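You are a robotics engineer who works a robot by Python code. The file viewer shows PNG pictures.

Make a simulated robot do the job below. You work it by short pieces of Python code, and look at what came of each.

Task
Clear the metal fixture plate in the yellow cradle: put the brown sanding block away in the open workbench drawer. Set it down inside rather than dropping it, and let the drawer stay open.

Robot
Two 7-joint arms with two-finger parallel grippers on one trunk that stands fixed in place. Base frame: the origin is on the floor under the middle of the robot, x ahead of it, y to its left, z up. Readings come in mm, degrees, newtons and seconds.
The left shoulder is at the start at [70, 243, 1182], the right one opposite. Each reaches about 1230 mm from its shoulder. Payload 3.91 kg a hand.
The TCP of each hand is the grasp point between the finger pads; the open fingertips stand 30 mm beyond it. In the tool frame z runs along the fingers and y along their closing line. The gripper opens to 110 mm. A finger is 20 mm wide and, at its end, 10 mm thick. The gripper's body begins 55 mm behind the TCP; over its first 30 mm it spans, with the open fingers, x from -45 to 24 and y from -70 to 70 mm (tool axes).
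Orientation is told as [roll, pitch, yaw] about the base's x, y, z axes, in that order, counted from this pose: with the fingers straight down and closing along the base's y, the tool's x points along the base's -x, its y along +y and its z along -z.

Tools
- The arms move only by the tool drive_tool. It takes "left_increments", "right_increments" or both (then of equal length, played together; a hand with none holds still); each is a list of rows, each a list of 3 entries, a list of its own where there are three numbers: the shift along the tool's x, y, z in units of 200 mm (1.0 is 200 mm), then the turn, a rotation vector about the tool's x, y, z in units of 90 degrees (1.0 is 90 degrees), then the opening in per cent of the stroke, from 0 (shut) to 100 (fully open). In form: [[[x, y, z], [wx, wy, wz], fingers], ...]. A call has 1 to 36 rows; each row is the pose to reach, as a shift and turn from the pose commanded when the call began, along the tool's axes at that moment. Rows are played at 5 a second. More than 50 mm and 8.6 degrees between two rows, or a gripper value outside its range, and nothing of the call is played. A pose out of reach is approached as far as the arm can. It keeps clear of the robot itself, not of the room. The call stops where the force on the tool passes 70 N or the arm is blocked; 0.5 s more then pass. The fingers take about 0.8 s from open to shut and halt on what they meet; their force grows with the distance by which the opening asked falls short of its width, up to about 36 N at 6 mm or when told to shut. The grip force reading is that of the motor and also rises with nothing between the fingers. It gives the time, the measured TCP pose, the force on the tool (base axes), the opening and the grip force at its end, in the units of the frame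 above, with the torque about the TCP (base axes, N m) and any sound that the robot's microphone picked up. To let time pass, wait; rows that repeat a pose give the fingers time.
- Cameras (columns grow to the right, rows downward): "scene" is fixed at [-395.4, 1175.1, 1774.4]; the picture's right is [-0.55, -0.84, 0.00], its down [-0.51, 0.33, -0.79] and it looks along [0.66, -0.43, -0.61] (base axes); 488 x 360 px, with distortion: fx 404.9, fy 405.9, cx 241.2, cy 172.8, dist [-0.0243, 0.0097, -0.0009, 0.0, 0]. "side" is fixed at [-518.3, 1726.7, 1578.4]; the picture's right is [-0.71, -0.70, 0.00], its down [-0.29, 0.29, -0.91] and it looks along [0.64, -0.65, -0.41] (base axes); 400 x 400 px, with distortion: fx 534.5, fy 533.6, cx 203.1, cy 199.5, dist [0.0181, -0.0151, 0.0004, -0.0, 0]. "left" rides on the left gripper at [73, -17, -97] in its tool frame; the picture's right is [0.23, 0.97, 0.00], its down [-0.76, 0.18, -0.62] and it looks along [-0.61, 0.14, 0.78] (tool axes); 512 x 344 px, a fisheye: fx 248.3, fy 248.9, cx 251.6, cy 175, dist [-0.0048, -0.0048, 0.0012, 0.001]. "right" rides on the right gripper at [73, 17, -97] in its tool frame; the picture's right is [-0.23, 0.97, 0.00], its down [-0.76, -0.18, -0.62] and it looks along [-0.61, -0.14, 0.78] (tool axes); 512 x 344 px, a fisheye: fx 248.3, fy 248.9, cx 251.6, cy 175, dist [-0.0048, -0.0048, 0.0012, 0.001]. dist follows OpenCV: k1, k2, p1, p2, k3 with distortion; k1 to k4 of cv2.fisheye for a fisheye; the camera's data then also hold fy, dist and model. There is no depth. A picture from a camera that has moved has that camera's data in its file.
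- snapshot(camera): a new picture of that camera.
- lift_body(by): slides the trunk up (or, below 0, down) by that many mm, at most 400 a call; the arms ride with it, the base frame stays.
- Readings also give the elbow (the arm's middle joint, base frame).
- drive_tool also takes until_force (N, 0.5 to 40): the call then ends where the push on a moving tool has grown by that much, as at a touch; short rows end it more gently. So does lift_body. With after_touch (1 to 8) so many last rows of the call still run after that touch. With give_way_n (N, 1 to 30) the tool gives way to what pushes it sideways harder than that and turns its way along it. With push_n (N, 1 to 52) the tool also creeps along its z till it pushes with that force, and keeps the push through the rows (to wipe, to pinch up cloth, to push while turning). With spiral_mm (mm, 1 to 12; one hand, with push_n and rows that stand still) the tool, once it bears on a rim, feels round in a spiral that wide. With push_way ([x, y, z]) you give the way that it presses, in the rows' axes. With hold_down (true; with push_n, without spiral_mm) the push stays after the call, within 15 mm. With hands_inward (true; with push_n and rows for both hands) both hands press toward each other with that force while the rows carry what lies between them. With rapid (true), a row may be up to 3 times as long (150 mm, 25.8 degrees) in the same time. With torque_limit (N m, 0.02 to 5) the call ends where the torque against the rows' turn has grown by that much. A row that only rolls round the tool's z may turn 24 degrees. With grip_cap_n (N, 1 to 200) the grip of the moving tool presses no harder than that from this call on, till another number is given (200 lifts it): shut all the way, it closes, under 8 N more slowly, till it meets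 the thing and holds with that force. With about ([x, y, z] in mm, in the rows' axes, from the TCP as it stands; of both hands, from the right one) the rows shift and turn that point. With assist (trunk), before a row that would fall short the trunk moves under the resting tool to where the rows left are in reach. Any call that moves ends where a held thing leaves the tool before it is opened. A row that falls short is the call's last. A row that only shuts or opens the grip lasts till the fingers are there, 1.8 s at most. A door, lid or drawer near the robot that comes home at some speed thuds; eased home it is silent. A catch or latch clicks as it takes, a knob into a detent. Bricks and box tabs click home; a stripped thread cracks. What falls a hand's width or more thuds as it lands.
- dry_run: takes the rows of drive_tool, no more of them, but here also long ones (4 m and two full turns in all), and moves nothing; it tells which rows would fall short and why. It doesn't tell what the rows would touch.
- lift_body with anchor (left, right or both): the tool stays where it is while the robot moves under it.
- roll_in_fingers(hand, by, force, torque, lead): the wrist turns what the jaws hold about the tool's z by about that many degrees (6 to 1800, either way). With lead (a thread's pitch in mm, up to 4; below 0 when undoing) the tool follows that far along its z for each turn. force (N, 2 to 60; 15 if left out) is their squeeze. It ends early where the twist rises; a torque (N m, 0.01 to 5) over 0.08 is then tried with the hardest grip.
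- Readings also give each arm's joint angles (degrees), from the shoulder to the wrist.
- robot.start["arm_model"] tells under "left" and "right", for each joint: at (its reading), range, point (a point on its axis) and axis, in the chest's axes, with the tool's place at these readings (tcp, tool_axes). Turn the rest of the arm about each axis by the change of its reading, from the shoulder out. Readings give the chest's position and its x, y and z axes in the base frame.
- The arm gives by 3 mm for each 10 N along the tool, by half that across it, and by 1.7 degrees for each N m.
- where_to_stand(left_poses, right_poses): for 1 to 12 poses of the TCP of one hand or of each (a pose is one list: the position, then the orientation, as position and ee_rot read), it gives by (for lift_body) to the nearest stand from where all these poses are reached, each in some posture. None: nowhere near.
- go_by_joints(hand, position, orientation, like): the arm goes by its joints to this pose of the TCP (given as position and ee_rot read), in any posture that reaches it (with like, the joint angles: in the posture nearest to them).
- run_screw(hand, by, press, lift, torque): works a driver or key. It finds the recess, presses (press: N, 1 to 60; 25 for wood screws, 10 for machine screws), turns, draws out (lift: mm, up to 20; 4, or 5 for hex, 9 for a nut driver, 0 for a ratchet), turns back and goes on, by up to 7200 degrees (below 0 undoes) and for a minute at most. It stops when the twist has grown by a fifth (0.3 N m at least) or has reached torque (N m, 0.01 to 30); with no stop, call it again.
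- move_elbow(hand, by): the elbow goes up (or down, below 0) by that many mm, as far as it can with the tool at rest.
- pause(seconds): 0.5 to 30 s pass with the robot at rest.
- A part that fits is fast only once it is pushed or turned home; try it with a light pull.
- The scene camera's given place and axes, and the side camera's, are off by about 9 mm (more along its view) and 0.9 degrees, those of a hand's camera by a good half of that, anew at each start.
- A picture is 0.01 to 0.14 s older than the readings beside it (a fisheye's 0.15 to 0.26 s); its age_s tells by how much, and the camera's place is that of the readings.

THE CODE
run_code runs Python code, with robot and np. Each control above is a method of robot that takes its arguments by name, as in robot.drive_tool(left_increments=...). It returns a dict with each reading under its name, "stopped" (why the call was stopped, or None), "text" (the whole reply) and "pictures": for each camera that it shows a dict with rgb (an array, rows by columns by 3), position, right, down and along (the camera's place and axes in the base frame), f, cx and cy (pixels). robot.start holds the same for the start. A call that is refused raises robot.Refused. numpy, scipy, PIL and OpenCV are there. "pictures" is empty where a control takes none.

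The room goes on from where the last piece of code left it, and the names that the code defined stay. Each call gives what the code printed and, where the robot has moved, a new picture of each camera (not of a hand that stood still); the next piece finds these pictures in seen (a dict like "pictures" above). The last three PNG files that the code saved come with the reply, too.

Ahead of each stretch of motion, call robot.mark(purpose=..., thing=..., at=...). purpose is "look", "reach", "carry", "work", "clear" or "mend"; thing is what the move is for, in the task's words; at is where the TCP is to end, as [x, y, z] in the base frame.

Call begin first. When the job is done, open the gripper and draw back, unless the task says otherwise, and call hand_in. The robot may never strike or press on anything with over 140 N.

Request:
begin()

```text
The code runs in /workdir/runs/start0.
clock: 0.0
left_position: [549.9, 331.2, 1199.6]
left_ee_rot: [0.1, -0.1, -0.1]
left_ft_force: [-1.1, -0.9, 0.2]
left_moment: [0.01, 0.01, -0.03]
left_width: 109.9
left_gripper_force: 0.2
left_joint angles: [-13.9, 126.8, 26.7, 128.3, 123.6, -75.0, 47.1]
left_elbow: [182.2, 665.5, 1501.2]
right_position: [734.4, -94.2, 1235.1]
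right_ee_rot: [-0.2, 0.0, 0.0]
right_ft_force: [-0.4, 0.1, -0.3]
right_moment: [0.0, -0.01, -0.02]
right_width: 110.0
right_gripper_force: 0.1
right_joint angles: [97.8, 34.9, -72.7, 102.0, -79.1, 109.6, -110.2]
right_elbow: [527.9, -523.9, 1255.3]
trunk travel left (down, up): [-627.0, 313.0]
chest position: [10.1, 1.3, 1181.5]
chest axes: [[1.0, 0.0, -0.0083], [0.0, 1.0, -0.0015], [0.0083, 0.0015, 1.0]]
at 0 s; pictures: scene, right, left, side
```

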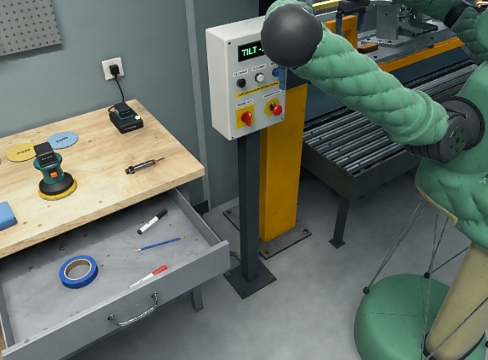

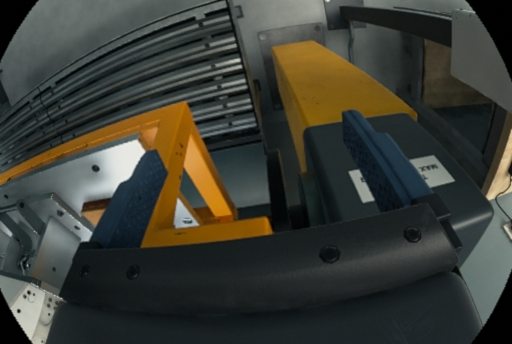

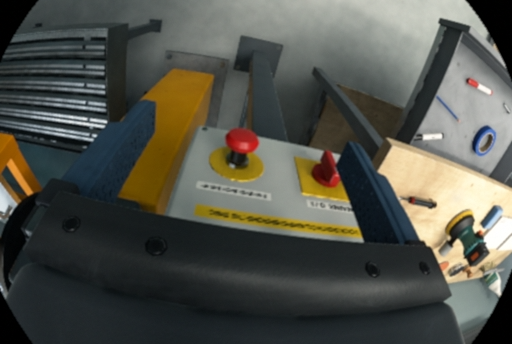

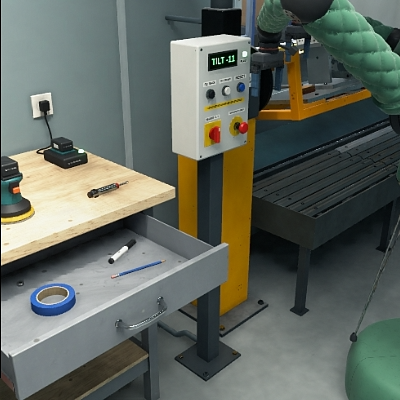

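```python
from PIL import Image
import cv2, json
S=robot.start
print(S.keys())
for k,p in S['pictures'].items():
    print(k,{a:(b if a!='rgb' else b.shape) for a,b in p.items()})
    im=Image.fromarray(p['rgb']); im.resize((im.width*3,im.height*3),Image.LANCZOS).save(f's_{k}.png')
print(S['arm_model'])
import os; print(os.getcwd(), os.listdir('.'))
```

```text
dict_keys(['stopped', 'text', 'clock', 'left_position', 'left_ee_rot', 'left_ft_force', 'left_moment', 'left_width', 'left_gripper_force', 'left_joint angles', 'left_elbow', 'right_position', 'right_ee_rot', 'right_ft_force', 'right_moment', 'right_width', 'right_gripper_force', 'right_joint angles', 'right_elbow', 'trunk travel left (down, up)', 'chest position', 'chest axes', 'pictures', 'arm_model'])
scene {'position': array([-395.4, 1175.1, 1774.4]), 'right': array([-0.5472, -0.837 ,  0.    ]), 'down': array([-0.5109,  0.334 , -0.7921]), 'along': array([ 0.663 , -0.4334, -0.6104]), 'f': 404.9, 'cx': 241.2, 'cy': 172.8, 'fy': 405.9, 'dist': array([-0.0243,  0.0097, -0.0009,  0.    ,  0.    ]), 'model': 'radial', 'age_s': 0.14, 'rgb': (360, 488, 3)}
right {'position': array([ 660.2,  -76.9, 1332.8]), 'right': array([2.256e-01, 9.742e-01, 3.000e-04]), 'down': array([ 0.762 , -0.1767,  0.623 ]), 'along': array([ 0.6071, -0.1404, -0.7822]), 'f': 248.3, 'cx': 251.6, 'cy': 175.0, 'fy': 248.9, 'dist': array([-0.0048, -0.0048,  0.0012,  0.001 ]), 'model': 'fisheye', 'age_s': 0.207, 'rgb': (344, 512, 3)}
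left {'position': array([ 478. ,  314.3, 1296.6]), 'right': array([-0.228 ,  0.9736, -0.0015]), 'down': array([0.7629, 0.1796, 0.6211]), 'along': array([ 0.605 ,  0.1405, -0.7837]), 'f': 248.3, 'cx': 251.6, 'cy': 175.0, 'fy': 248.9, 'dist': array([-0.0048, -0.0048,  0.0012,  0.001 ]), 'model': 'fisheye', 'age_s': 0.253, 'rgb': (344, 512, 3)}
side {'position': array([-518.3, 1726.7, 1578.4]), 'right': array([-0.712 , -0.7022,  0.    ]), 'down': array([-0.2893,  0.2934, -0.9112]), 'along': array([ 0.6398, -0.6487, -0.412 ]), 'f': 534.5, 'cx': 203.1, 'cy': 199.5, 'fy': 533.6, 'dist': array([ 0.0181, -0.0151,  0.0004, -0.    ,  0.    ]), 'model': 'radial', 'age_s': 0.121, 'rgb': (400, 400, 3)}
{'left': {'at': [-13.86, 126.83, 26.72, 128.26, 123.63, -75.01, 47.11], 'range': [[-66.0, 170.0], [-23.0, 147.0], [-147.0, 147.0], [2.0, 144.0], [-164.0, 164.0], [-115.0, 115.0], [-172.0, 172.0]], 'point': [[60.2, 154.1, 1.5], [60.2, 240.7, 1.6], [82.7, 370.4, 96.4], [170.6, 663.1, 322.9], [302.3, 567.3, 303.4], [526.9, 327.3, 218.6], [527.8, 327.4, 163.6]], 'axis': [[0.0, -1.0, -0.0015], [0.9728, 0.0004, -0.2315], [-0.1388, -0.7995, -0.5844], [0.2719, 0.5366, -0.7988], [-0.6618, 0.7069, 0.2496], [-0.7323, -0.6809, -0.0133], [-0.0161, -0.0022, 0.9999]], 'slides': [False, False, False, False, False, False, False], 'tcp': [530.0, 327.7, 28.7], 'tool_axes': [[-0.9999, -0.0004, -0.0161], [-0.0004, 1.0, 0.0022], [0.0161, 0.0022, -0.9999]]}, 'right': {'at': [97.77, 34.94, -72.72, 101.96, -79.1, 109.55, -110.15], 'range': [[-66.0, 170.0], [-23.0, 147.0], [-147.0, 147.0], [2.0, 144.0], [-164.0, 164.0], [-115.0, 115.0], [-172.0, 172.0]], 'point': [[60.2, -157.6, 1.0], [60.2, -244.3, 0.9], [191.8, -337.2, 19.8], [517.5, -525.0, 77.9], [601.8, -398.6, 139.5], [710.3, -98.5, 255.4], [711.1, -98.4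, 200.4]], 'axis': [[0.0, -1.0, -0.0015], [0.1435, 0.0015, -0.9897], [0.8113, -0.5728, 0.1167], [-0.3054, -0.2449, 0.9202], [0.3195, 0.884, 0.3413], [-0.9386, 0.3447, -0.0141], [0.0157, 0.0018, -0.9999]], 'slides': [False, False, False, False, False, False, False], 'tcp': [713.3, -98.2, 65.4], 'tool_axes': [[-0.9999, 0.0002, -0.0157], [0.0002, 1.0, 0.0018], [0.0157, 0.0018, -0.9999]]}}
/workdir/runs/start0 ['now.json', '.link', 's_left.png', '.new', '.mark', '.shown', 's_scene.png', 'printed.txt', 's_side.png', 'pics', 's_right.png']
at 0 s; pictures: s_right.png, s_left.png, s_side.png
```

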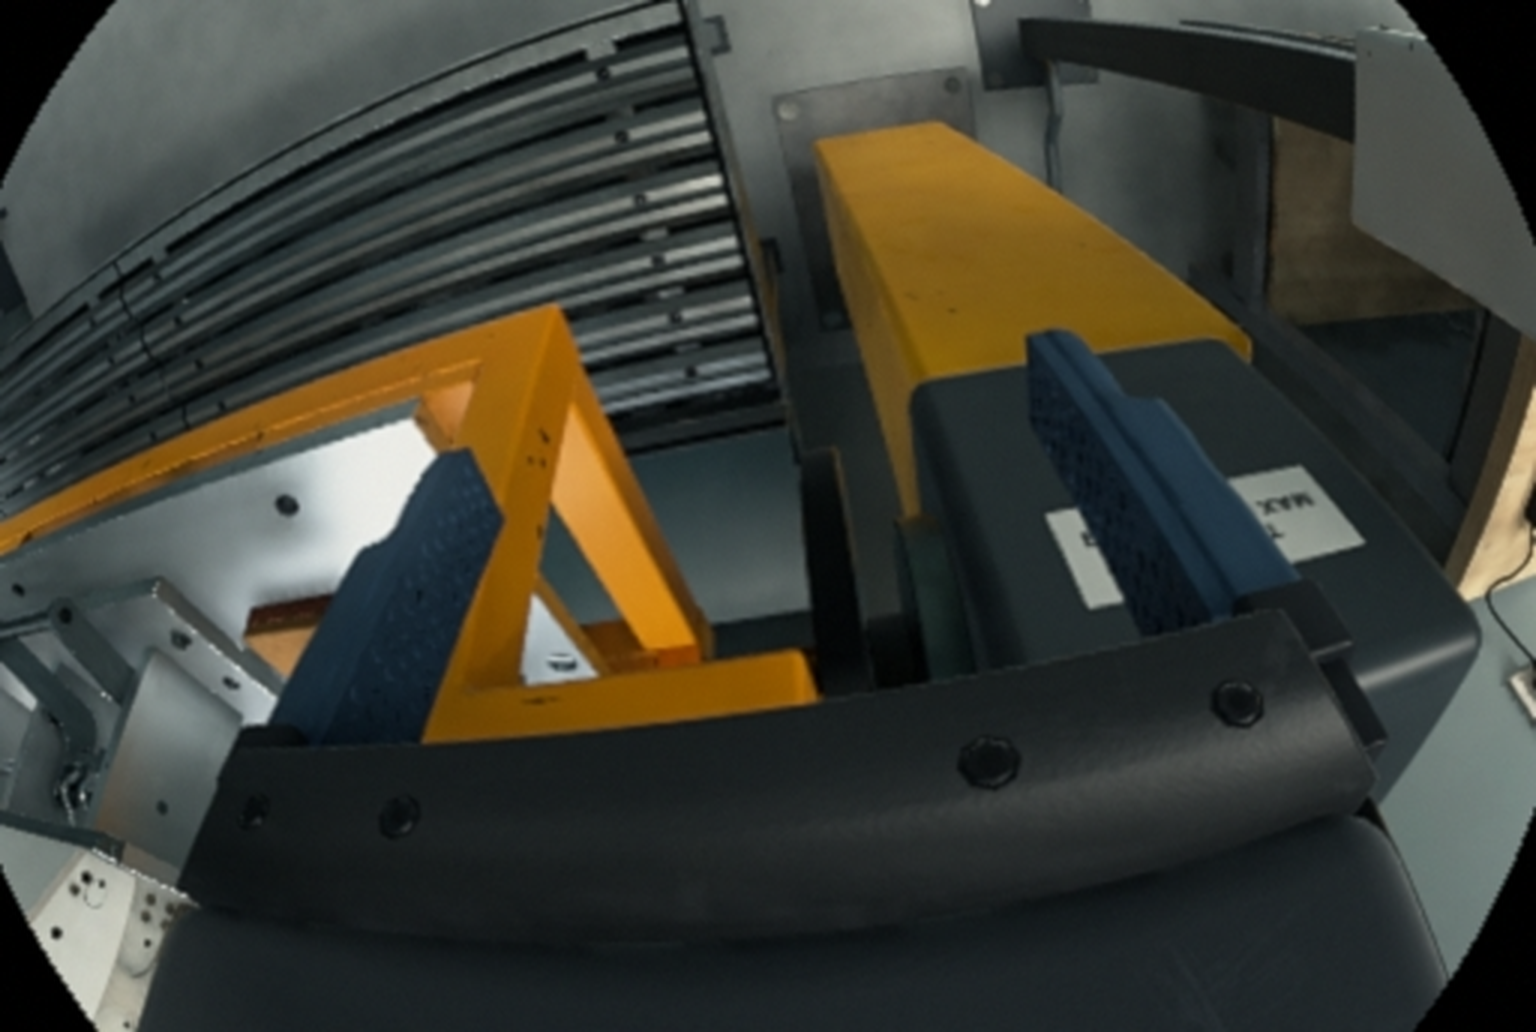

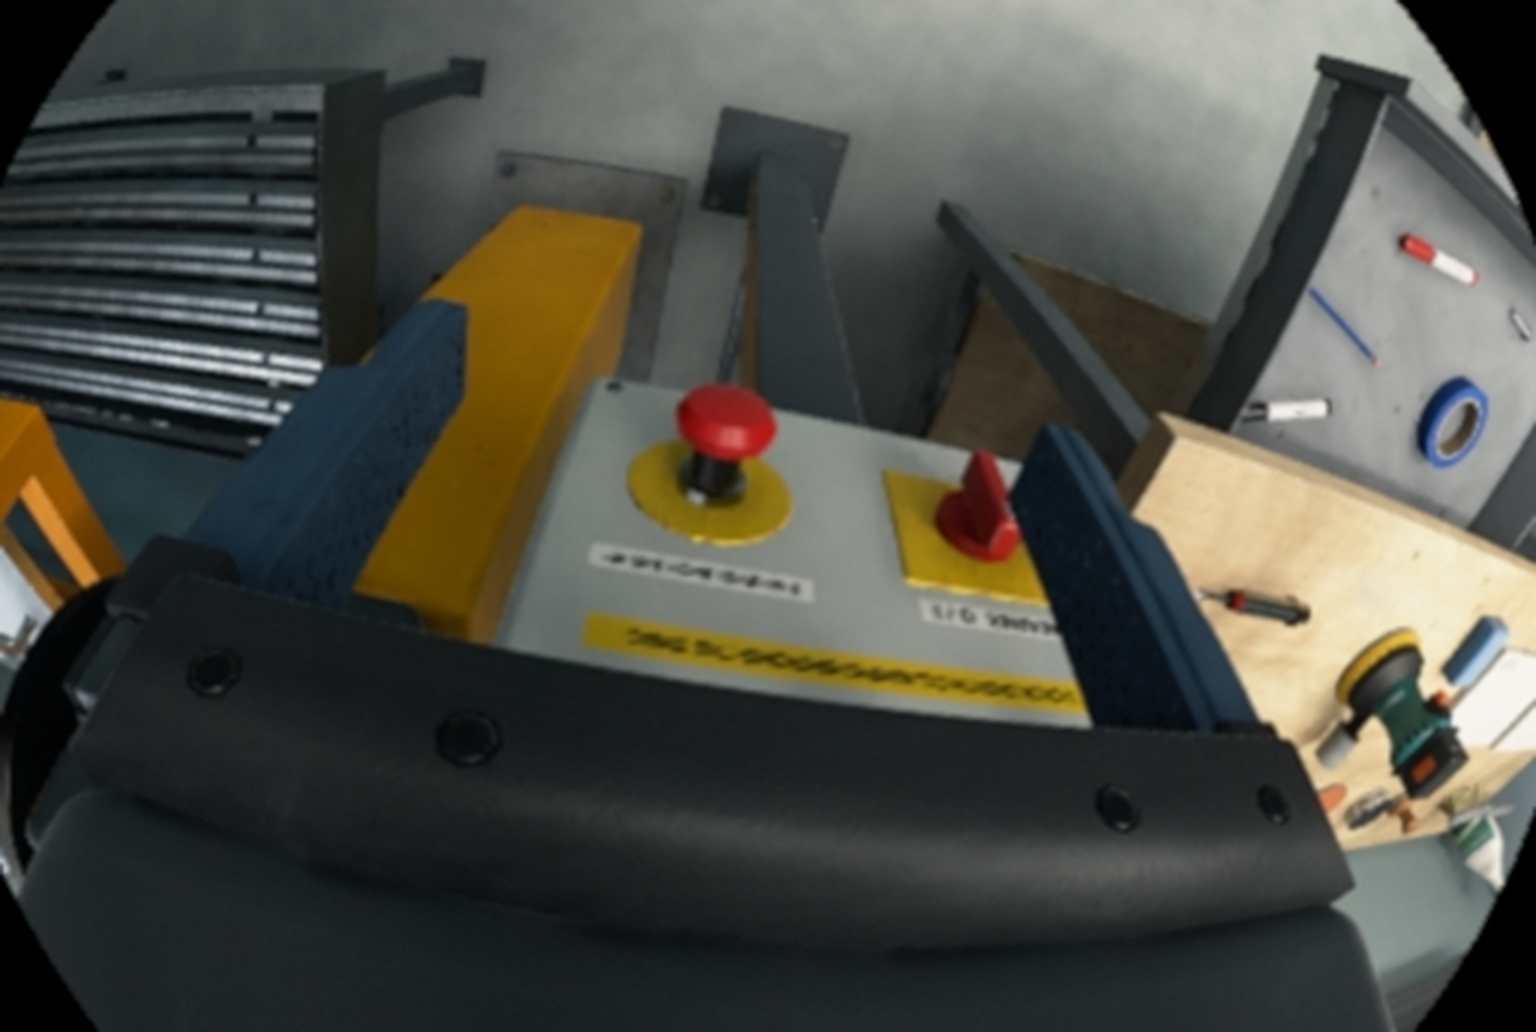

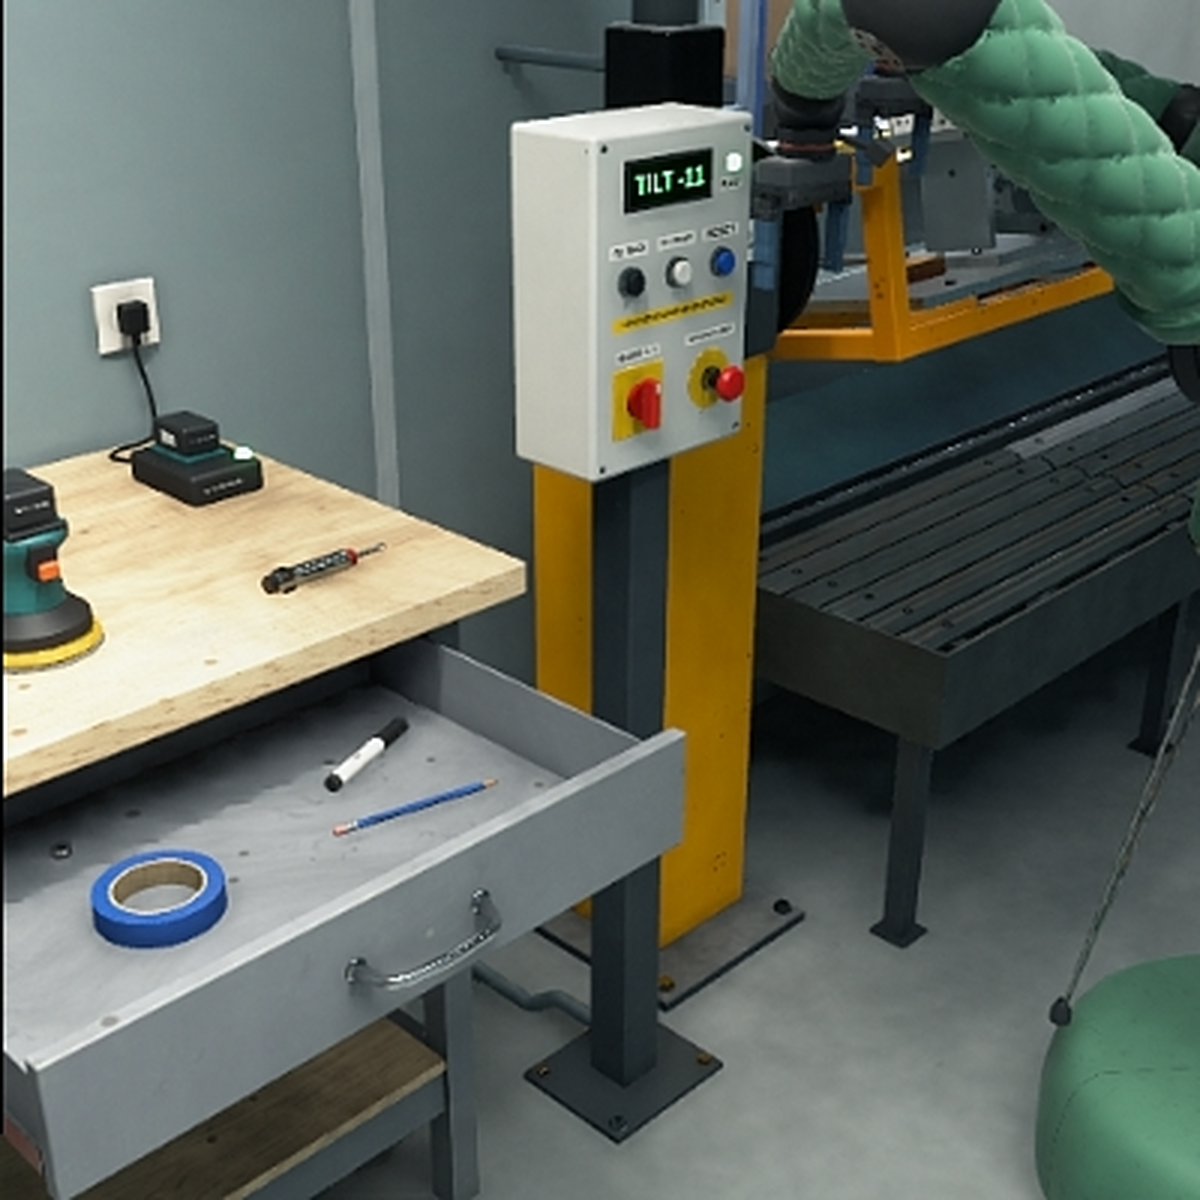

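```python
def crop(p,box,s,name,gamma=1.0):
    rgb=p['rgb'] if isinstance(p,dict) else p
    if gamma!=1: rgb=(255*(rgb/255.)**gamma).astype(np.uint8)
    im=Image.fromarray(rgb).crop(box); im.resize((im.width*s,im.height*s),Image.BICUBIC).save(name)
P=S['pictures']
crop(P['scene'],(0,0,488,360),3,'a.png')
crop(P['scene'],(290,0,488,110),7,'b.png',0.8)
crop(P['side'],(240,10,400,140),9,'c.png',0.8)
```

```text
at 0 s; pictures: a.png, b.png, c.png
```

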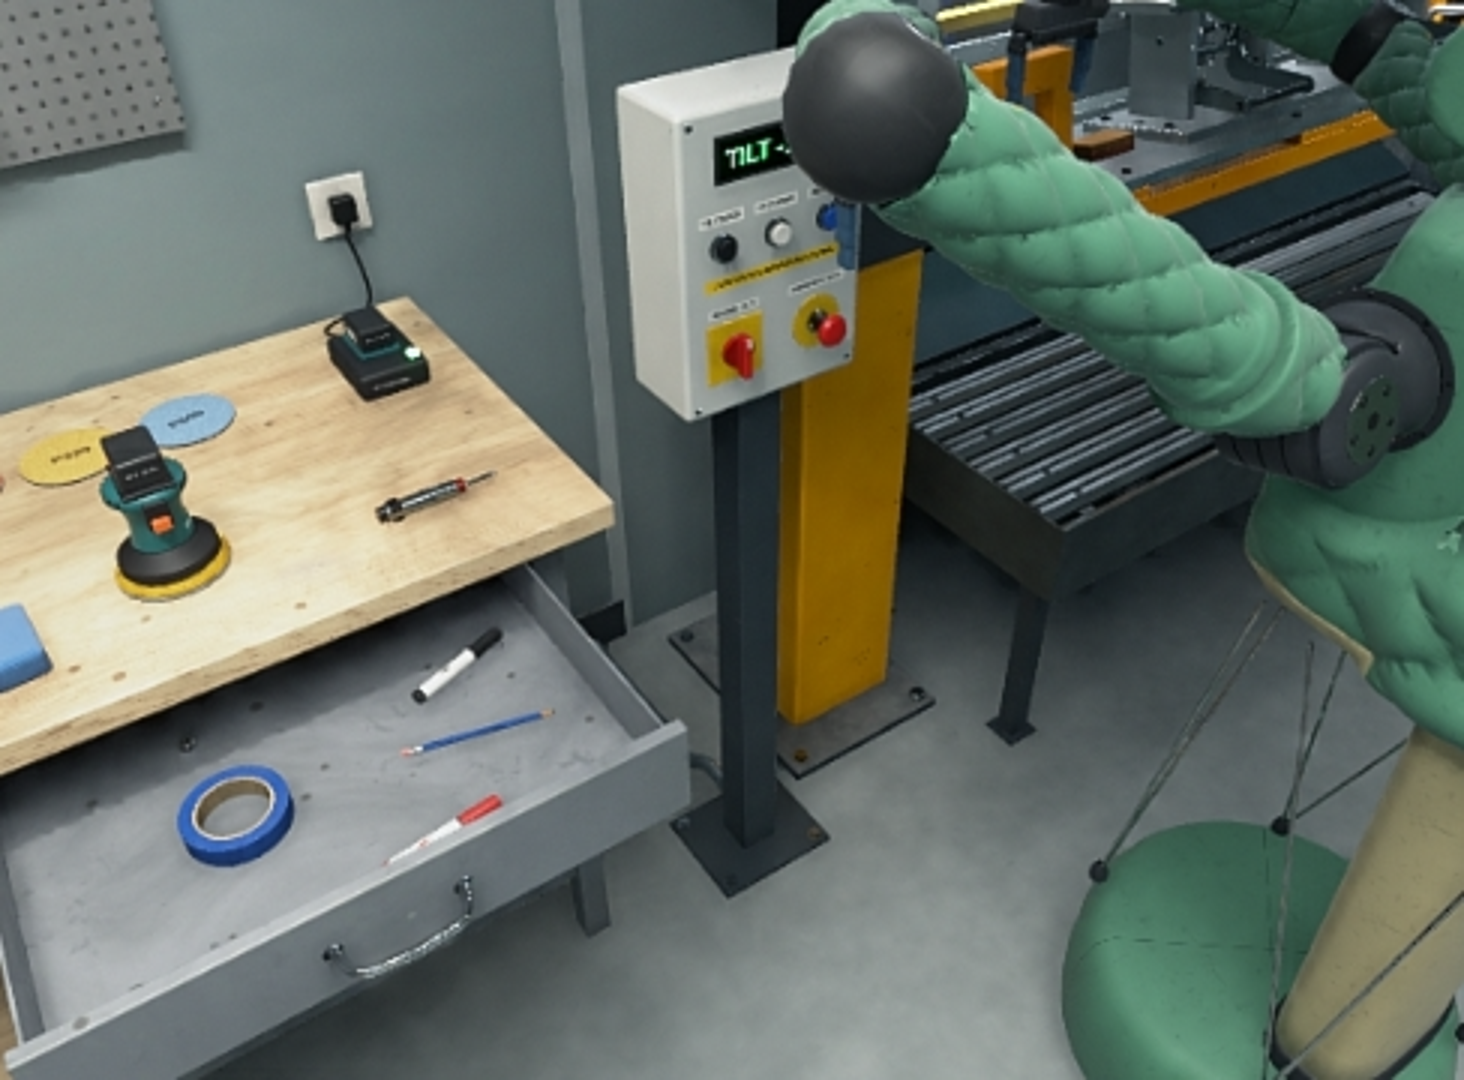

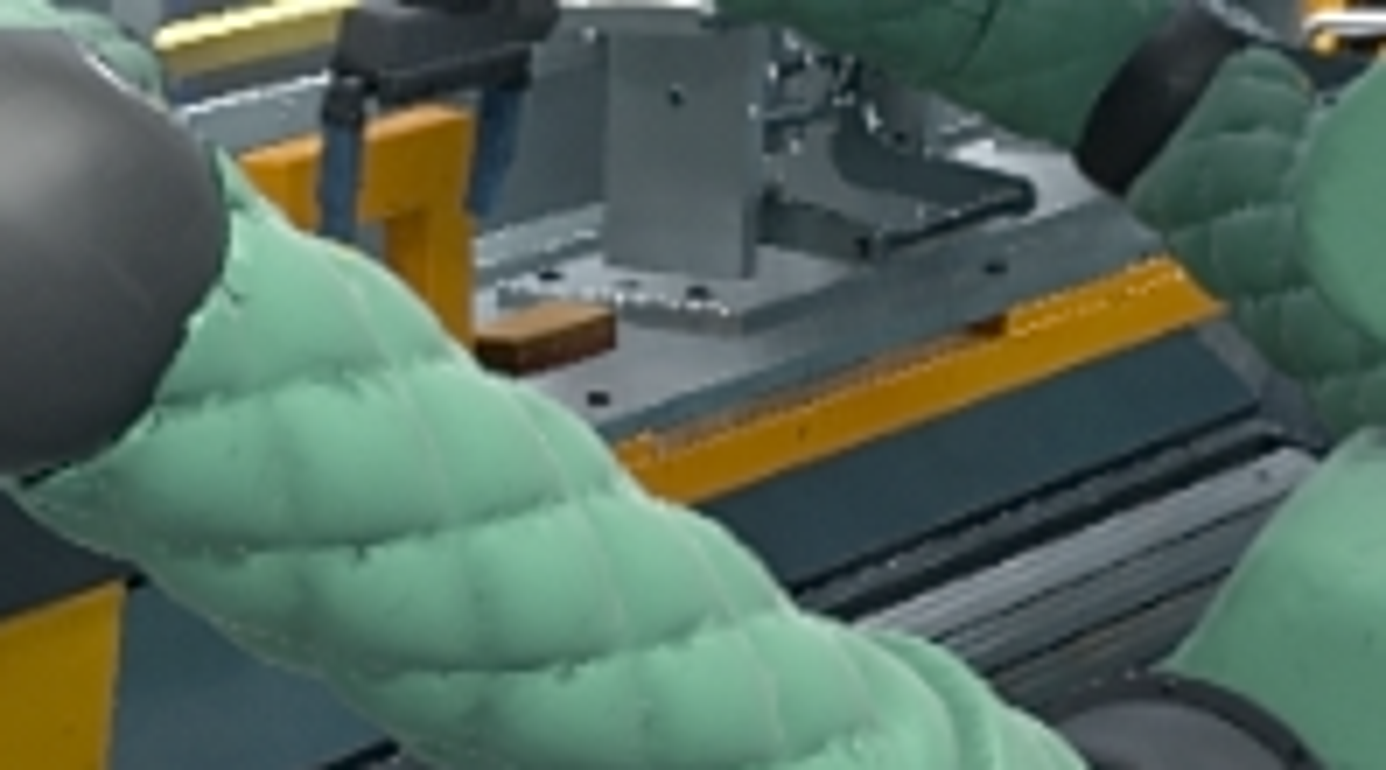

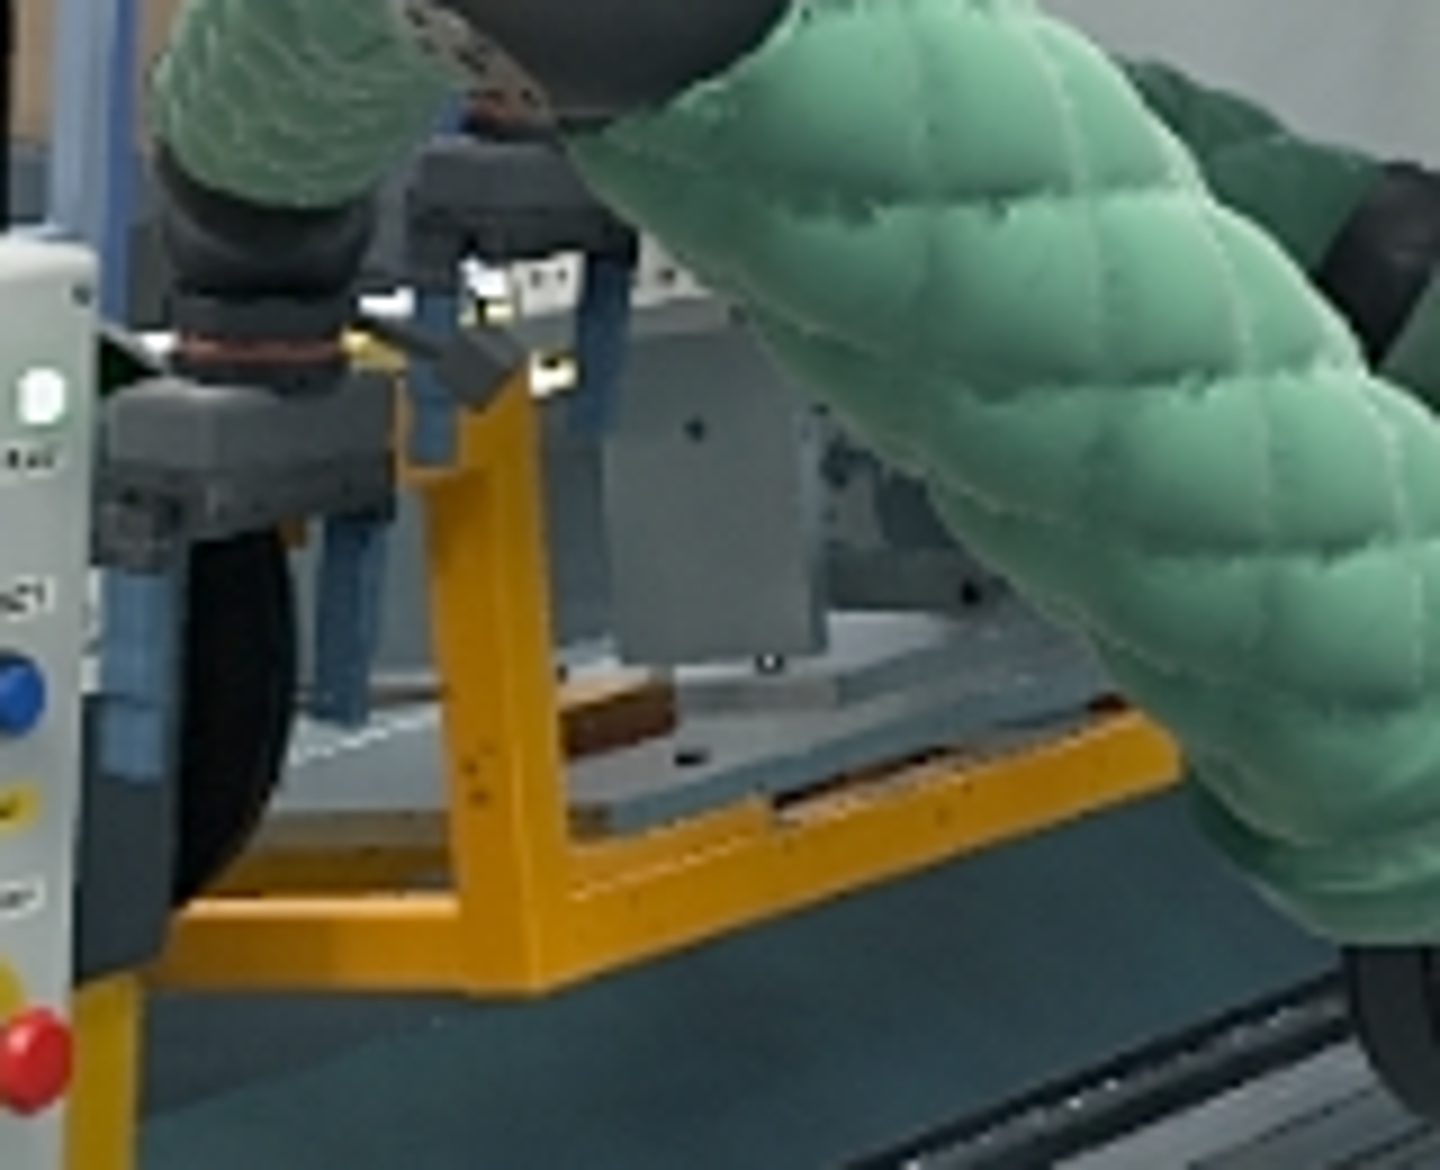

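```python
from scipy.spatial.transform import Rotation as Rot
np.set_printoptions(precision=1,suppress=True)
def KD(p): return np.array([[p['f'],0,p['cx']],[0,p['fy'],p['cy']],[0,0,1.]]),np.array(p['dist'],float)
def ray(p,uv):
    K,D=KD(p); a=np.array(uv,float).reshape(1,1,2)
    n=(cv2.fisheye.undistortPoints(a,K,D) if p['model']=='fisheye' else cv2.undistortPoints(a,K,D)).ravel()
    d=n[0]*p['right']+n[1]*p['down']+p['along']; return np.array(p['position'],float),d/np.linalg.norm(d)
def proj(p,X):
    X=np.atleast_2d(np.array(X,float))-p['position']; c=np.stack([X@p['right'],X@p['down'],X@p['along']],1)
    K,D=KD(p)
    if p['model']=='fisheye':
        r=np.hypot(c[:,0],c[:,1]); th=np.arctan2(r,c[:,2]); td=th*(1+D[0]*th**2+D[1]*th**4+D[2]*th**6+D[3]*th**8)
        return np.stack([K[0,0]*td*c[:,0]/r+K[0,2],K[1,1]*td*c[:,1]/r+K[1,2]],1)
    return cv2.projectPoints(c.reshape(-1,1,3),np.zeros(3),np.zeros(3),K,D)[0].reshape(-1,2)
def tri(*obs):
    A=np.zeros((3,3));b=np.zeros(3);rs=[]
    for p,uv in obs:
        o,d=ray(p,uv);M=np.eye(3)-np.outer(d,d);A+=M;b+=M@o;rs.append((o,M))
    X=np.linalg.solve(A,b);return X,np.array([np.linalg.norm(M@(X-o)) for o,M in rs])
def onz(p,uv,z):
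    o,d=ray(p,uv);return o+d*(z-o[2])/d[2]
def onplane(p,uv,p0,n):
    o,d=ray(p,uv);return o+d*((np.array(p0)-o)@n)/(d@n)
def px(u,v,s=3,o=(0,0)): return ((u+.5)/s-.5+o[0],(v+.5)/s-.5+o[1])
sc,sd,L0,R0=P['scene'],P['side'],P['left'],P['right']
B=lambda u,v:(sc,px(u,v,7,(290,0))); C=lambda u,v:(sd,px(u,v,9,(240,10)))
a=lambda u,v:(sc,px(u,v)); s_=lambda u,v:(sd,px(u,v)); l=lambda u,v:(L0,px(u,v)); r=lambda u,v:(R0,px(u,v))
T={'hole':[B(598,399),C(690,757),r(287,504)],
'block top near right':[B(614,312),C(672,680),r(245,635)],
'block bot near right':[B(614,347),C(676,730),r(251,608)],
'cradle corner bottom':[C(538,992),r(556,305)],
'cradle post top':[B(470,113),C(530,355)],
'riser base corner top':[B(742,318),C(835,680),r(160,580)],
'estop':[a(832,329),s_(731,383),l(726,415)],
'box corner bot right':[a(853,364),s_(741,432),l(596,380)],
'box top left front':[a(677,120),s_(592,140)],
'box top left back':[a(617,90),s_(512,124)],
'box bot left front':[a(690,421),s_(594,481)],
'bench corner top':[a(612,499),s_(526,563),l(1165,415)],
'drawer front top right':[a(686,724),s_(684,732),l(1322,58)],
'drawer front top left':[a(10,1062),s_(38,1068)],
'marker black end':[a(497,634),s_(402,724)],
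'marker white end':[a(418,697),s_(332,783),l(1330,407)],
'pencil tip':[a(553,711),s_(497,782)],
'pencil eraser':[a(403,752),s_(335,831),l(1378,364)],
'tape top':[a(235,806),s_(158,886),l(1460,424)],
'red cap':[a(499,801),l(1402,241)],
'post base bolt':[a(817,833),s_(704,1059)],
'yellow base bolt':[a(917,693),s_(782,906),l(508,170),r(789,110)],
'yellow base bolt2':[a(800,755),s_(667,985),l(668,194),r(953,85)],
'conveyor corner':[a(1062,530),s_(946,655),l(323,85)],
}
for k,o in T.items(): print(k,*tri(*o))
crop(R0,(0,130,190,344),6,'a.png',0.8)
```

```text
hole [ 836.5 -410.1 1011.7] [10.6 13.6 11.2]
block top near right [ 931.  -531.5 1018.6] [12.3 13.1 11.8]
block bot near right [ 927.7 -536.6  991.9] [12.8 14.5 13.4]
cradle corner bottom [ 794.9 -224.9  921.7] [7.8 7.8]
cradle post top [ 898.4 -306.1 1213.1] [6.1 6.1]
riser base corner top [ 856.6 -573.8 1026. ] [15.1 14.8  7.5]
estop [ 638.1  341.1 1041.3] [ 7.8  9.6 13.4]
box corner bot right [675.4 275.6 956.9] [4.5 9.2 9.1]
box top left front [ 694.2  523.4 1327.6] [0.9 0.9]
box top left back [ 800.5  537.  1333.5] [2.3 2.3]
box bot left front [700.5 513.4 946.7] [3.6 3.6]
bench corner top [649.6 651.1 898.8] [ 9.2 15.3 22. ]
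drawer front top right [357.9 716.6 825.2] [12.3 18.3 28.2]
drawer front top left [ 342.8 1386.8  845.7] [9.3 9.3]
marker black end [689.1 809.9 748.7] [7.8 7.8]
marker white end [616.9 943.1 764.7] [ 8.5 14.5  8.9]
pencil tip [542.8 806.5 738.1] [6.5 6.5]
pencil eraser [552.6 987.  758.6] [ 8.1 14.9  9.7]
tape top [ 558.6 1165.5  779.9] [ 9.4 16.7 10.8]
red cap [422.4 920.2 766.4] [2.4 2.4]
post base bolt [719.6 253.4 -58.2] [13.5 13.5]
yellow base bolt [812.3 -54.   31.9] [16.  20.6 18.7  6.1]
yellow base bolt2 [812.4 230.2  27.8] [15.  16.8 19.4  8.8]
conveyor corner [ 596.7 -121.1  552. ] [12.1 18.1 12.4]
at 0 s; pictures: a.png
```

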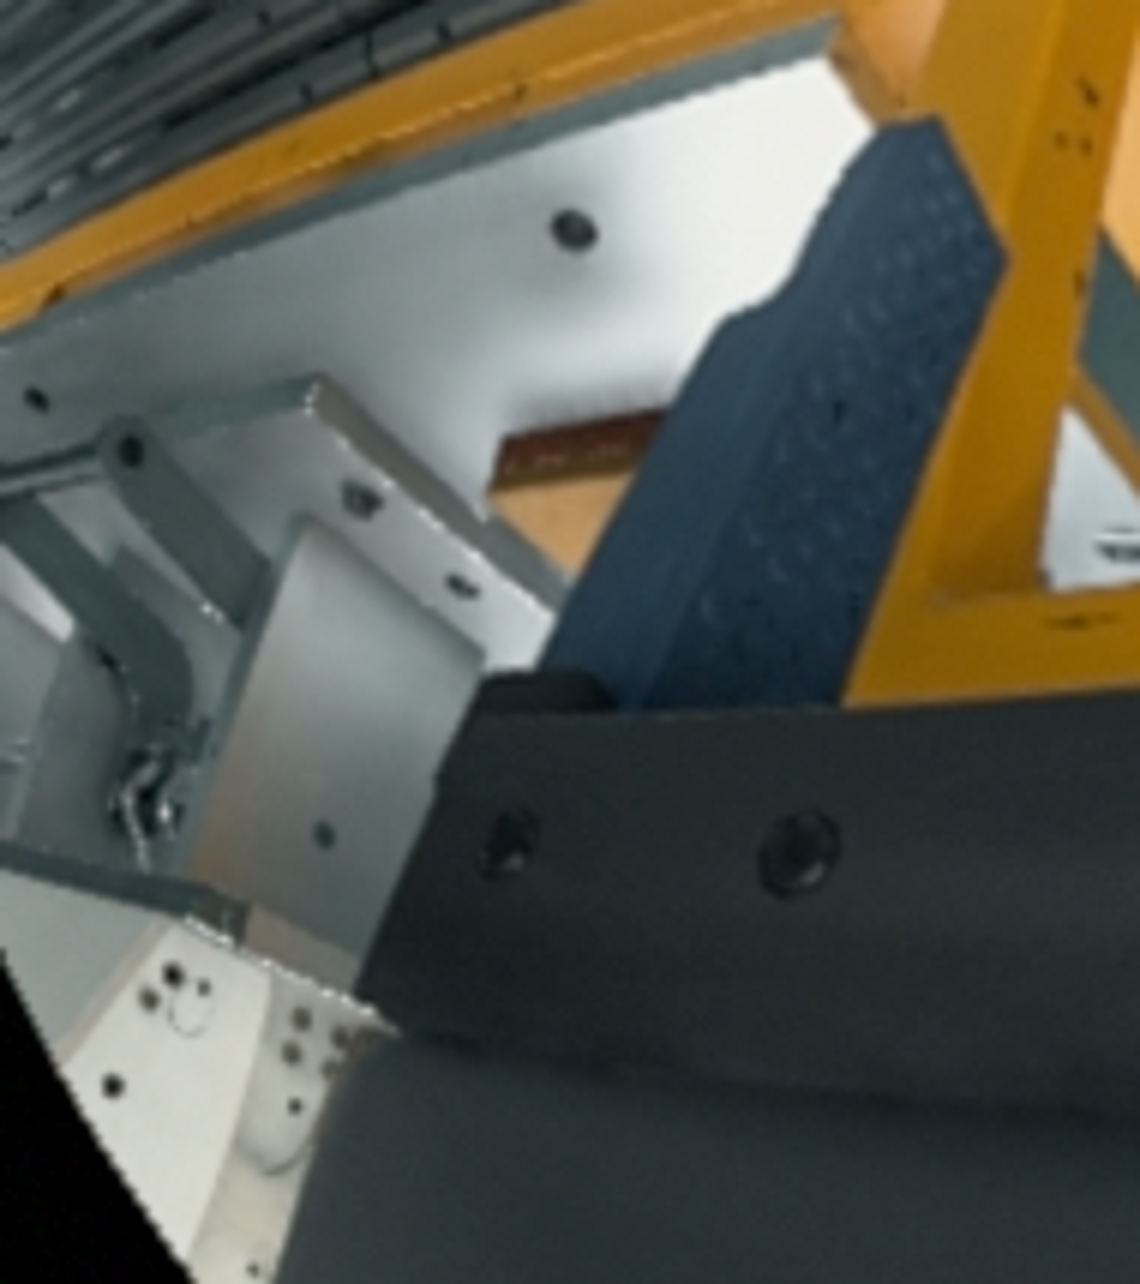

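```python
from scipy.optimize import least_squares
R_ref=np.diag([-1.,1,-1])
def Rm(rpy): return Rot.from_euler('xyz',rpy,degrees=True).as_matrix()@R_ref
def rpy(R): return Rot.from_matrix(R@R_ref.T).as_euler('xyz',degrees=True)
def tip(h,sg): return np.array(S[h+'_position'])+Rm(S[h+'_ee_rot'])@[0,sg*60,30]
for nm,p in (('scene',sc),('side',sd),('L',L0),('R',R0)):
    for h in('left','right'):
        print(nm,h,proj(p,[tip(h,1),tip(h,-1)]).tolist())
known=[(C(130,778),tip('left',1)),(C(340,722),tip('left',-1)),(C(435,462),tip('right',1)),(C(592,432),tip('right',-1)),(B(485,215),tip('right',-1)),(a(848,268),tip('left',1))]
for (p,uv),X in known: print(np.array(uv),proj(p,X))
crop(R0,(120,90,400,200),5,'a.png',0.7)
crop(L0,(100,80,400,200),5,'b.png',0.7)
for p,h in((R0,'right'),(L0,'left')):
    print(h,proj(p,[np.array(S[h+'_position'])+Rm(S[h+'_ee_rot'])@[x,y,30] for y in(-55,55) for x in(10,-10)]))
```

```text
scene left [[283.21890538820816, 92.05634740332935], [310.91784022780763, 83.4909534586171]]
scene right [[339.32297640609755, 40.42385300378629], [360.4335170328616, 34.8328565908422]]
side left [[258.2227507105768, 97.42732360603569], [280.9917146217153, 91.4341140847609]]
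side right [[291.03628689052925, 62.29487706640572], [308.652373887505, 58.42395197027855]]
L left [[341.89546750983334, 159.5420210725037], [153.651866200167, 121.15503201647823]]
L right [[-27.95560121356081, 228.5750661572422], [-59.194097643757146, 208.14662139659626]]
R left [[590.0943829318512, -36.10572351200966], [555.1194954671396, -64.49545729838366]]
R right [[348.5190159377214, 123.79406371418278], [162.19657338821906, 160.94209943053755]]
[254.  96.] [[258.2  97.4]]
[277.3  89.8] [[281.   91.4]]
[287.9  60.9] [[291.   62.3]]
[305.3  57.6] [[308.7  58.4]]
[358.9  30.3] [[360.4  34.8]]
[282.3  89. ] [[283.2  92.1]]
right [[162.6 146.8]
 [174.7 171.3]
 [340.1 110.1]
 [341.3 139.2]]
left [[162.3 107.2]
 [160.9 136.8]
 [341.6 145.2]
 [329.3 170. ]]
at 0 s; pictures: a.png, b.png
```

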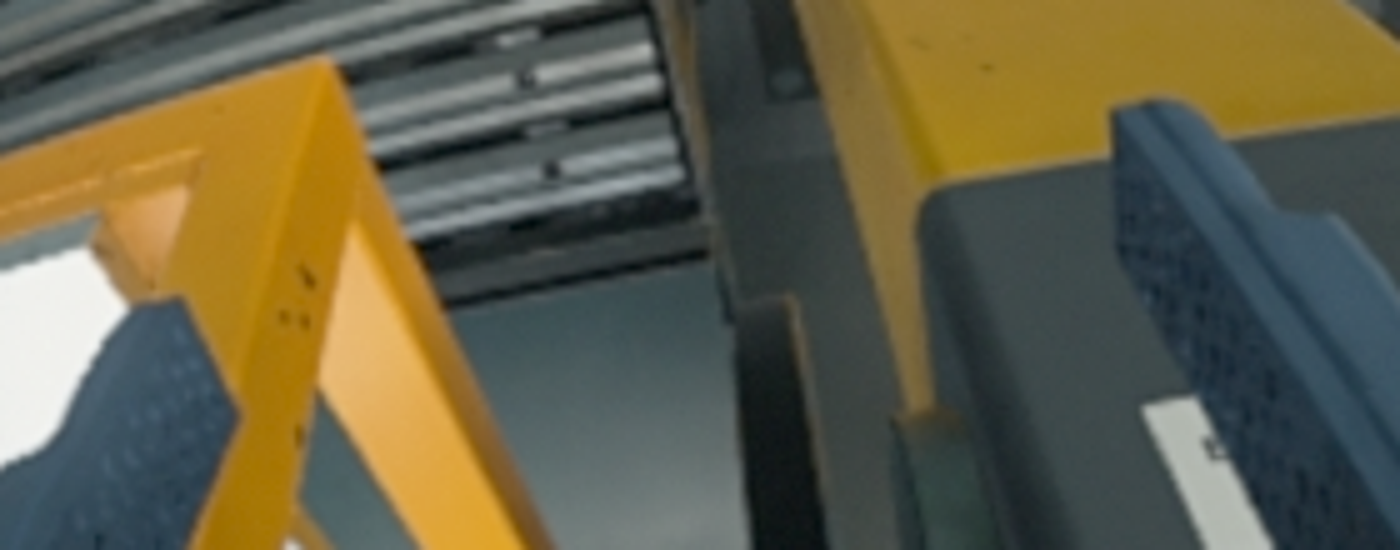

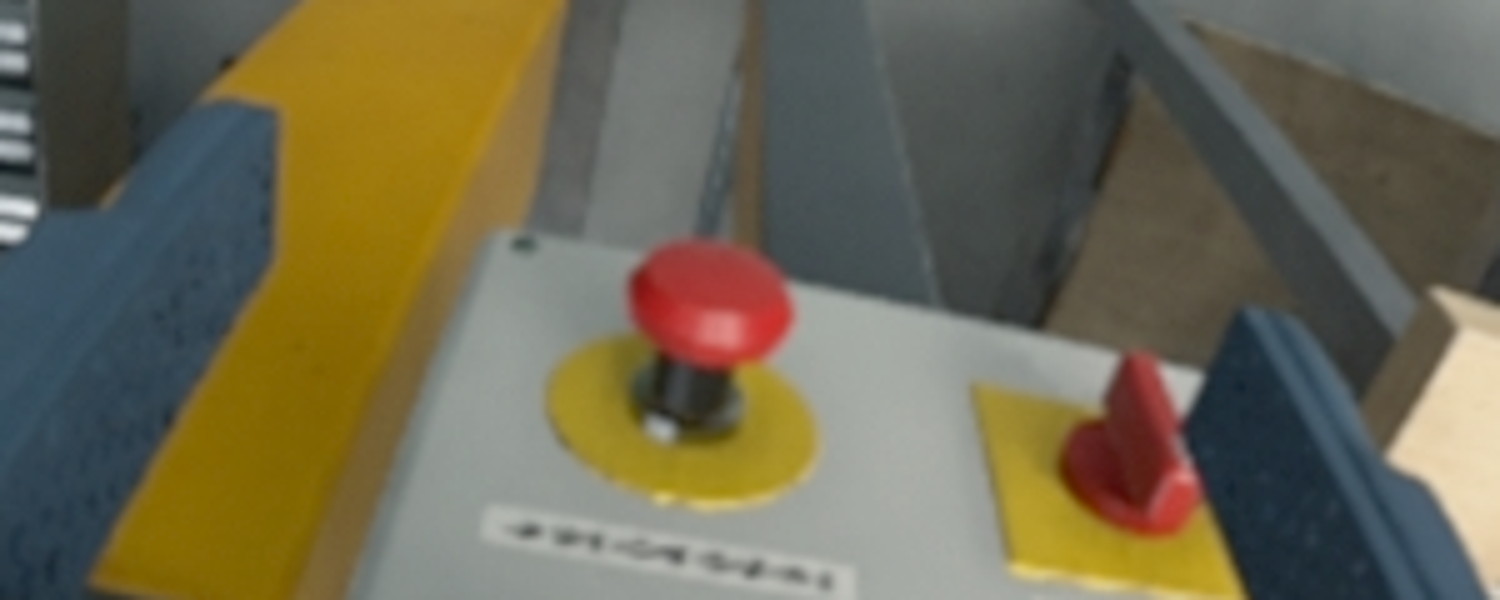

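```python
sc['name']='scene';sd['name']='side';L0['name']='left';R0['name']='right'
CN=['scene','side','left','right']
def corr(p,c):
    M=np.stack([p['right'],p['down'],p['along']],1)
    M2=M@Rot.from_rotvec(np.radians(c[3:6])).as_matrix()
    q=dict(p);q['position']=np.array(p['position'])+M@c[:3];q['right'],q['down'],q['along']=M2.T;return q
def tp(h,v,St=S): return np.array(St[h+'_position'])+Rm(St[h+'_ee_rot'])@np.array(v,float)
ra=lambda u,v:(R0,px(u,v,5,(120,90))); lb=lambda u,v:(L0,px(u,v,5,(100,80)))
known2=[(o,X,1.0) for o,X in known]+[(ra(185,298),tp('right',[10,-55,30]),2.5),(ra(242,413),tp('right',[-10,-55,30]),2.5),(ra(1110,108),tp('right',[10,55,30]),2.5),(ra(1116,255),tp('right',[-10,55,30]),2.5),
(lb(278,110),tp('left',[10,-55,30]),2.5),(lb(275,262),tp('left',[-10,-55,30]),2.5),(lb(1243,308),tp('left',[10,55,30]),2.5),(lb(1183,430),tp('left',[-10,55,30]),2.5)]
T2=dict(T); T2.pop('cradle post top')
T2.update({'screw br':[a(847,356),s_(735,425),l(614,386)],'screw bl':[a(698,412),s_(602,470)],'screw tl':[a(687,129),s_(603,149)],
'led':[a(413,353),s_(243,453)],'socket tr':[a(362,171),s_(153,277)],'socket bl':[a(318,240),s_(99,356)],
'nut':[a(187,743),s_(62,850)],'handle l':[a(333,955),s_(356,969)],'handle r':[a(463,884),s_(480,899)],
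'riser hole':[B(676,97),C(696,429),(R0,px(324,835,6,(0,130)))],'riser bolt':[B(699,292),C(769,662),(R0,px(362,497,6,(0,130)))],
'pivot':[B(864,246),C(970,594),(R0,px(130,450,6,(0,130)))],'hole2':[B(994,267),(R0,px(37,399,6,(0,130)))],
'sd red':[a(461,485),s_(352,556),l(1236,600)],'yellow bot r':[a(886,680),s_(742,895),l(520,207),r(815,143)],
'yellow bot l':[a(796,726),l(642,224),r(941,122)],'postbase corner':[a(829,838),s_(723,1064),l(724,107)],'postbase corner2':[a(729,893),s_(619,1139),l(850,134)],
'yellow top r':[a(923,250),s_(767,355),r(915,383)]})
def BA(T,known):
    keys=list(T);X0=np.array([tri(*T[k])[0] for k in keys])
    sig=np.array([[6,6,11,.55,.55,.55]]*2+[[3.5,3.5,6,.33,.33,.33]]*2)
    def res(x):
        c=x[:24].reshape(4,6);X=x[24:].reshape(-1,3);out=[(c/sig).ravel()];cache={}
        def g(p):
            if id(p) not in cache: cache[id(p)]=corr(p,c[CN.index(p['name'])])
            return cache[id(p)]
        for k,Xk in zip(keys,X):
            for p,uv in T[k]: out.append((proj(g(p),Xk)[0]-uv)/0.6)
        for (p,uv),Xk,s in known: out.append((proj(g(p),Xk)[0]-uv)/s)
        return np.concatenate(out)
    so=least_squares(res,np.r_[np.zeros(24),X0.ravel()],loss='soft_l1',f_scale=2,x_scale='jac',max_nfev=40)
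    c=so.x[:24].reshape(4,6);X=so.x[24:].reshape(-1,3)
    print(np.array2string(c,precision=2))
    for k,Xk in zip(keys,X): print(k,Xk,np.array([np.linalg.norm(proj(corr(p,c[CN.index(p['name'])]),Xk)[0]-uv) for p,uv in T[k]]))
    print(np.array([proj(corr(p,c[CN.index(p['name'])]),Xk)[0]-uv for (p,uv),Xk,s in known]).T)
    return c,dict(zip(keys,X))
CC,PT=BA(T2,known2)
def cc(p,name=None): return corr(p,CC[CN.index(name or p['name'])])
```

```text
[[ 6.98  0.48 -1.51 -0.36 -0.21  1.02]
 [ 3.64  3.98  0.09 -0.11  0.39 -0.32]
 [ 1.02  1.12 10.85 -0.27 -0.47  0.41]
 [ 1.73  0.3   5.66  0.76  0.02 -0.37]]
hole [ 833.5 -424.6  994.5] [0.1 0.2 0.1]
block top near right [ 929.7 -547.9 1000.6] [0.  0.2 0.1]
block bot near right [ 925.3 -553.3  973.7] [0.4 0.3 0.3]
cradle corner bottom [ 786.4 -227.   918.1] [0.6 0.2]
riser base corner top [ 860.5 -600.4 1003. ] [0.9 0.3 0.7]
estop [ 632.4  337.  1034.7] [0.8 0.4 0.3]
box corner bot right [672.7 272.9 950.5] [1.2 0.8 0.7]
box top left front [ 681.9  519.1 1321.7] [0. 0.]
box top left back [ 791.   530.  1326.7] [0.3 0.3]
box bot left front [673.7 522.7 950.6] [0.1 0.1]
bench corner top [653.8 643.4 890.2] [1.8 0.9 5.8]
drawer front top right [361.4 709.9 807.6] [5.8 5.4 5.3]
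drawer front top left [ 331.2 1386.4  851.2] [0.7 0.5]
marker black end [665.1 815.7 756.3] [0. 0.]
marker white end [623.6 937.6 754.7] [0.5 0.3 0.7]
pencil tip [518.5 814.7 748.1] [0.3 0.2]
pencil eraser [559.8 982.3 748.1] [0.2 0.3 0.5]
tape top [ 569.  1161.3  768.6] [0.3 0.3 0.3]
red cap [435.2 924.6 752.6] [0.8 0.7]
post base bolt [656.2 307.6   9.4] [0.6 0.5]
yellow base bolt [805.  -54.7  20.7] [0.  0.2 0.1 0.1]
yellow base bolt2 [805.5 230.2  19. ] [0.5 0.6 0.2 0.1]
conveyor corner [ 594.5 -131.6  532.6] [0.5 0.3 0.4]
screw br [668.3 284.4 963.6] [0.4 0.3 0. ]
screw bl [670.8 512.7 961.8] [0. 0.]
screw tl [ 672.4  512.8 1313.3] [0.1 0.1]
led [1048.4  735.5  941.2] [0.3 0.3]
socket tr [1311.6  677.9 1098.7] [0. 0.]
socket bl [1321.5  760.3 1009.5] [0. 0.]
nut [ 707.9 1180.   749.6] [0. 0.]
handle l [ 320.1 1135.9  799.9] [0.4 0.3]
handle r [ 323.6 1006.3  799.1] [0.1 0. ]
riser hole [1020.5 -692.  1109. ] [0.3 0.2 0.3]
riser bolt [ 924.7 -637.6  998.1] [0.1 0.1 0. ]
pivot [ 849.8 -719.  1036.6] [0.2 0.3 0.1]
hole2 [ 832.2 -866.3  996.9] [0.1 0.1]
sd red [768.9 791.9 910.3] [0.3 0.3 0.3]
yellow bot r [868.4 -25.   24.9] [0.6 0.2 0.1 0.4]
yellow bot l [867.3 196.8  25.5] [0.1 0.2 0.3]
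postbase corner [637.2 292.    3.1] [0.2 0.3 0.4]
postbase corner2 [636.7 506.7   7.2] [0.5 0.3 0.2]
yellow top r [871.9 -29.2 946.3] [0.6 0.6 0.5]
[[ 0.  -0.5 -0.7 -0.5 -0.8 -1.2  0.4  1.5 -0.8 -0.8  0.1 -0.1 -0.1 -1.2]
 [-0.5 -0.1 -0.1 -0.4 -0.5 -0.4 -1.3  1.1 -0.6  0.4 -1.8 -0.2 -2.   0.5]]
at 0 s; pictures: none, as the robot has not moved
```

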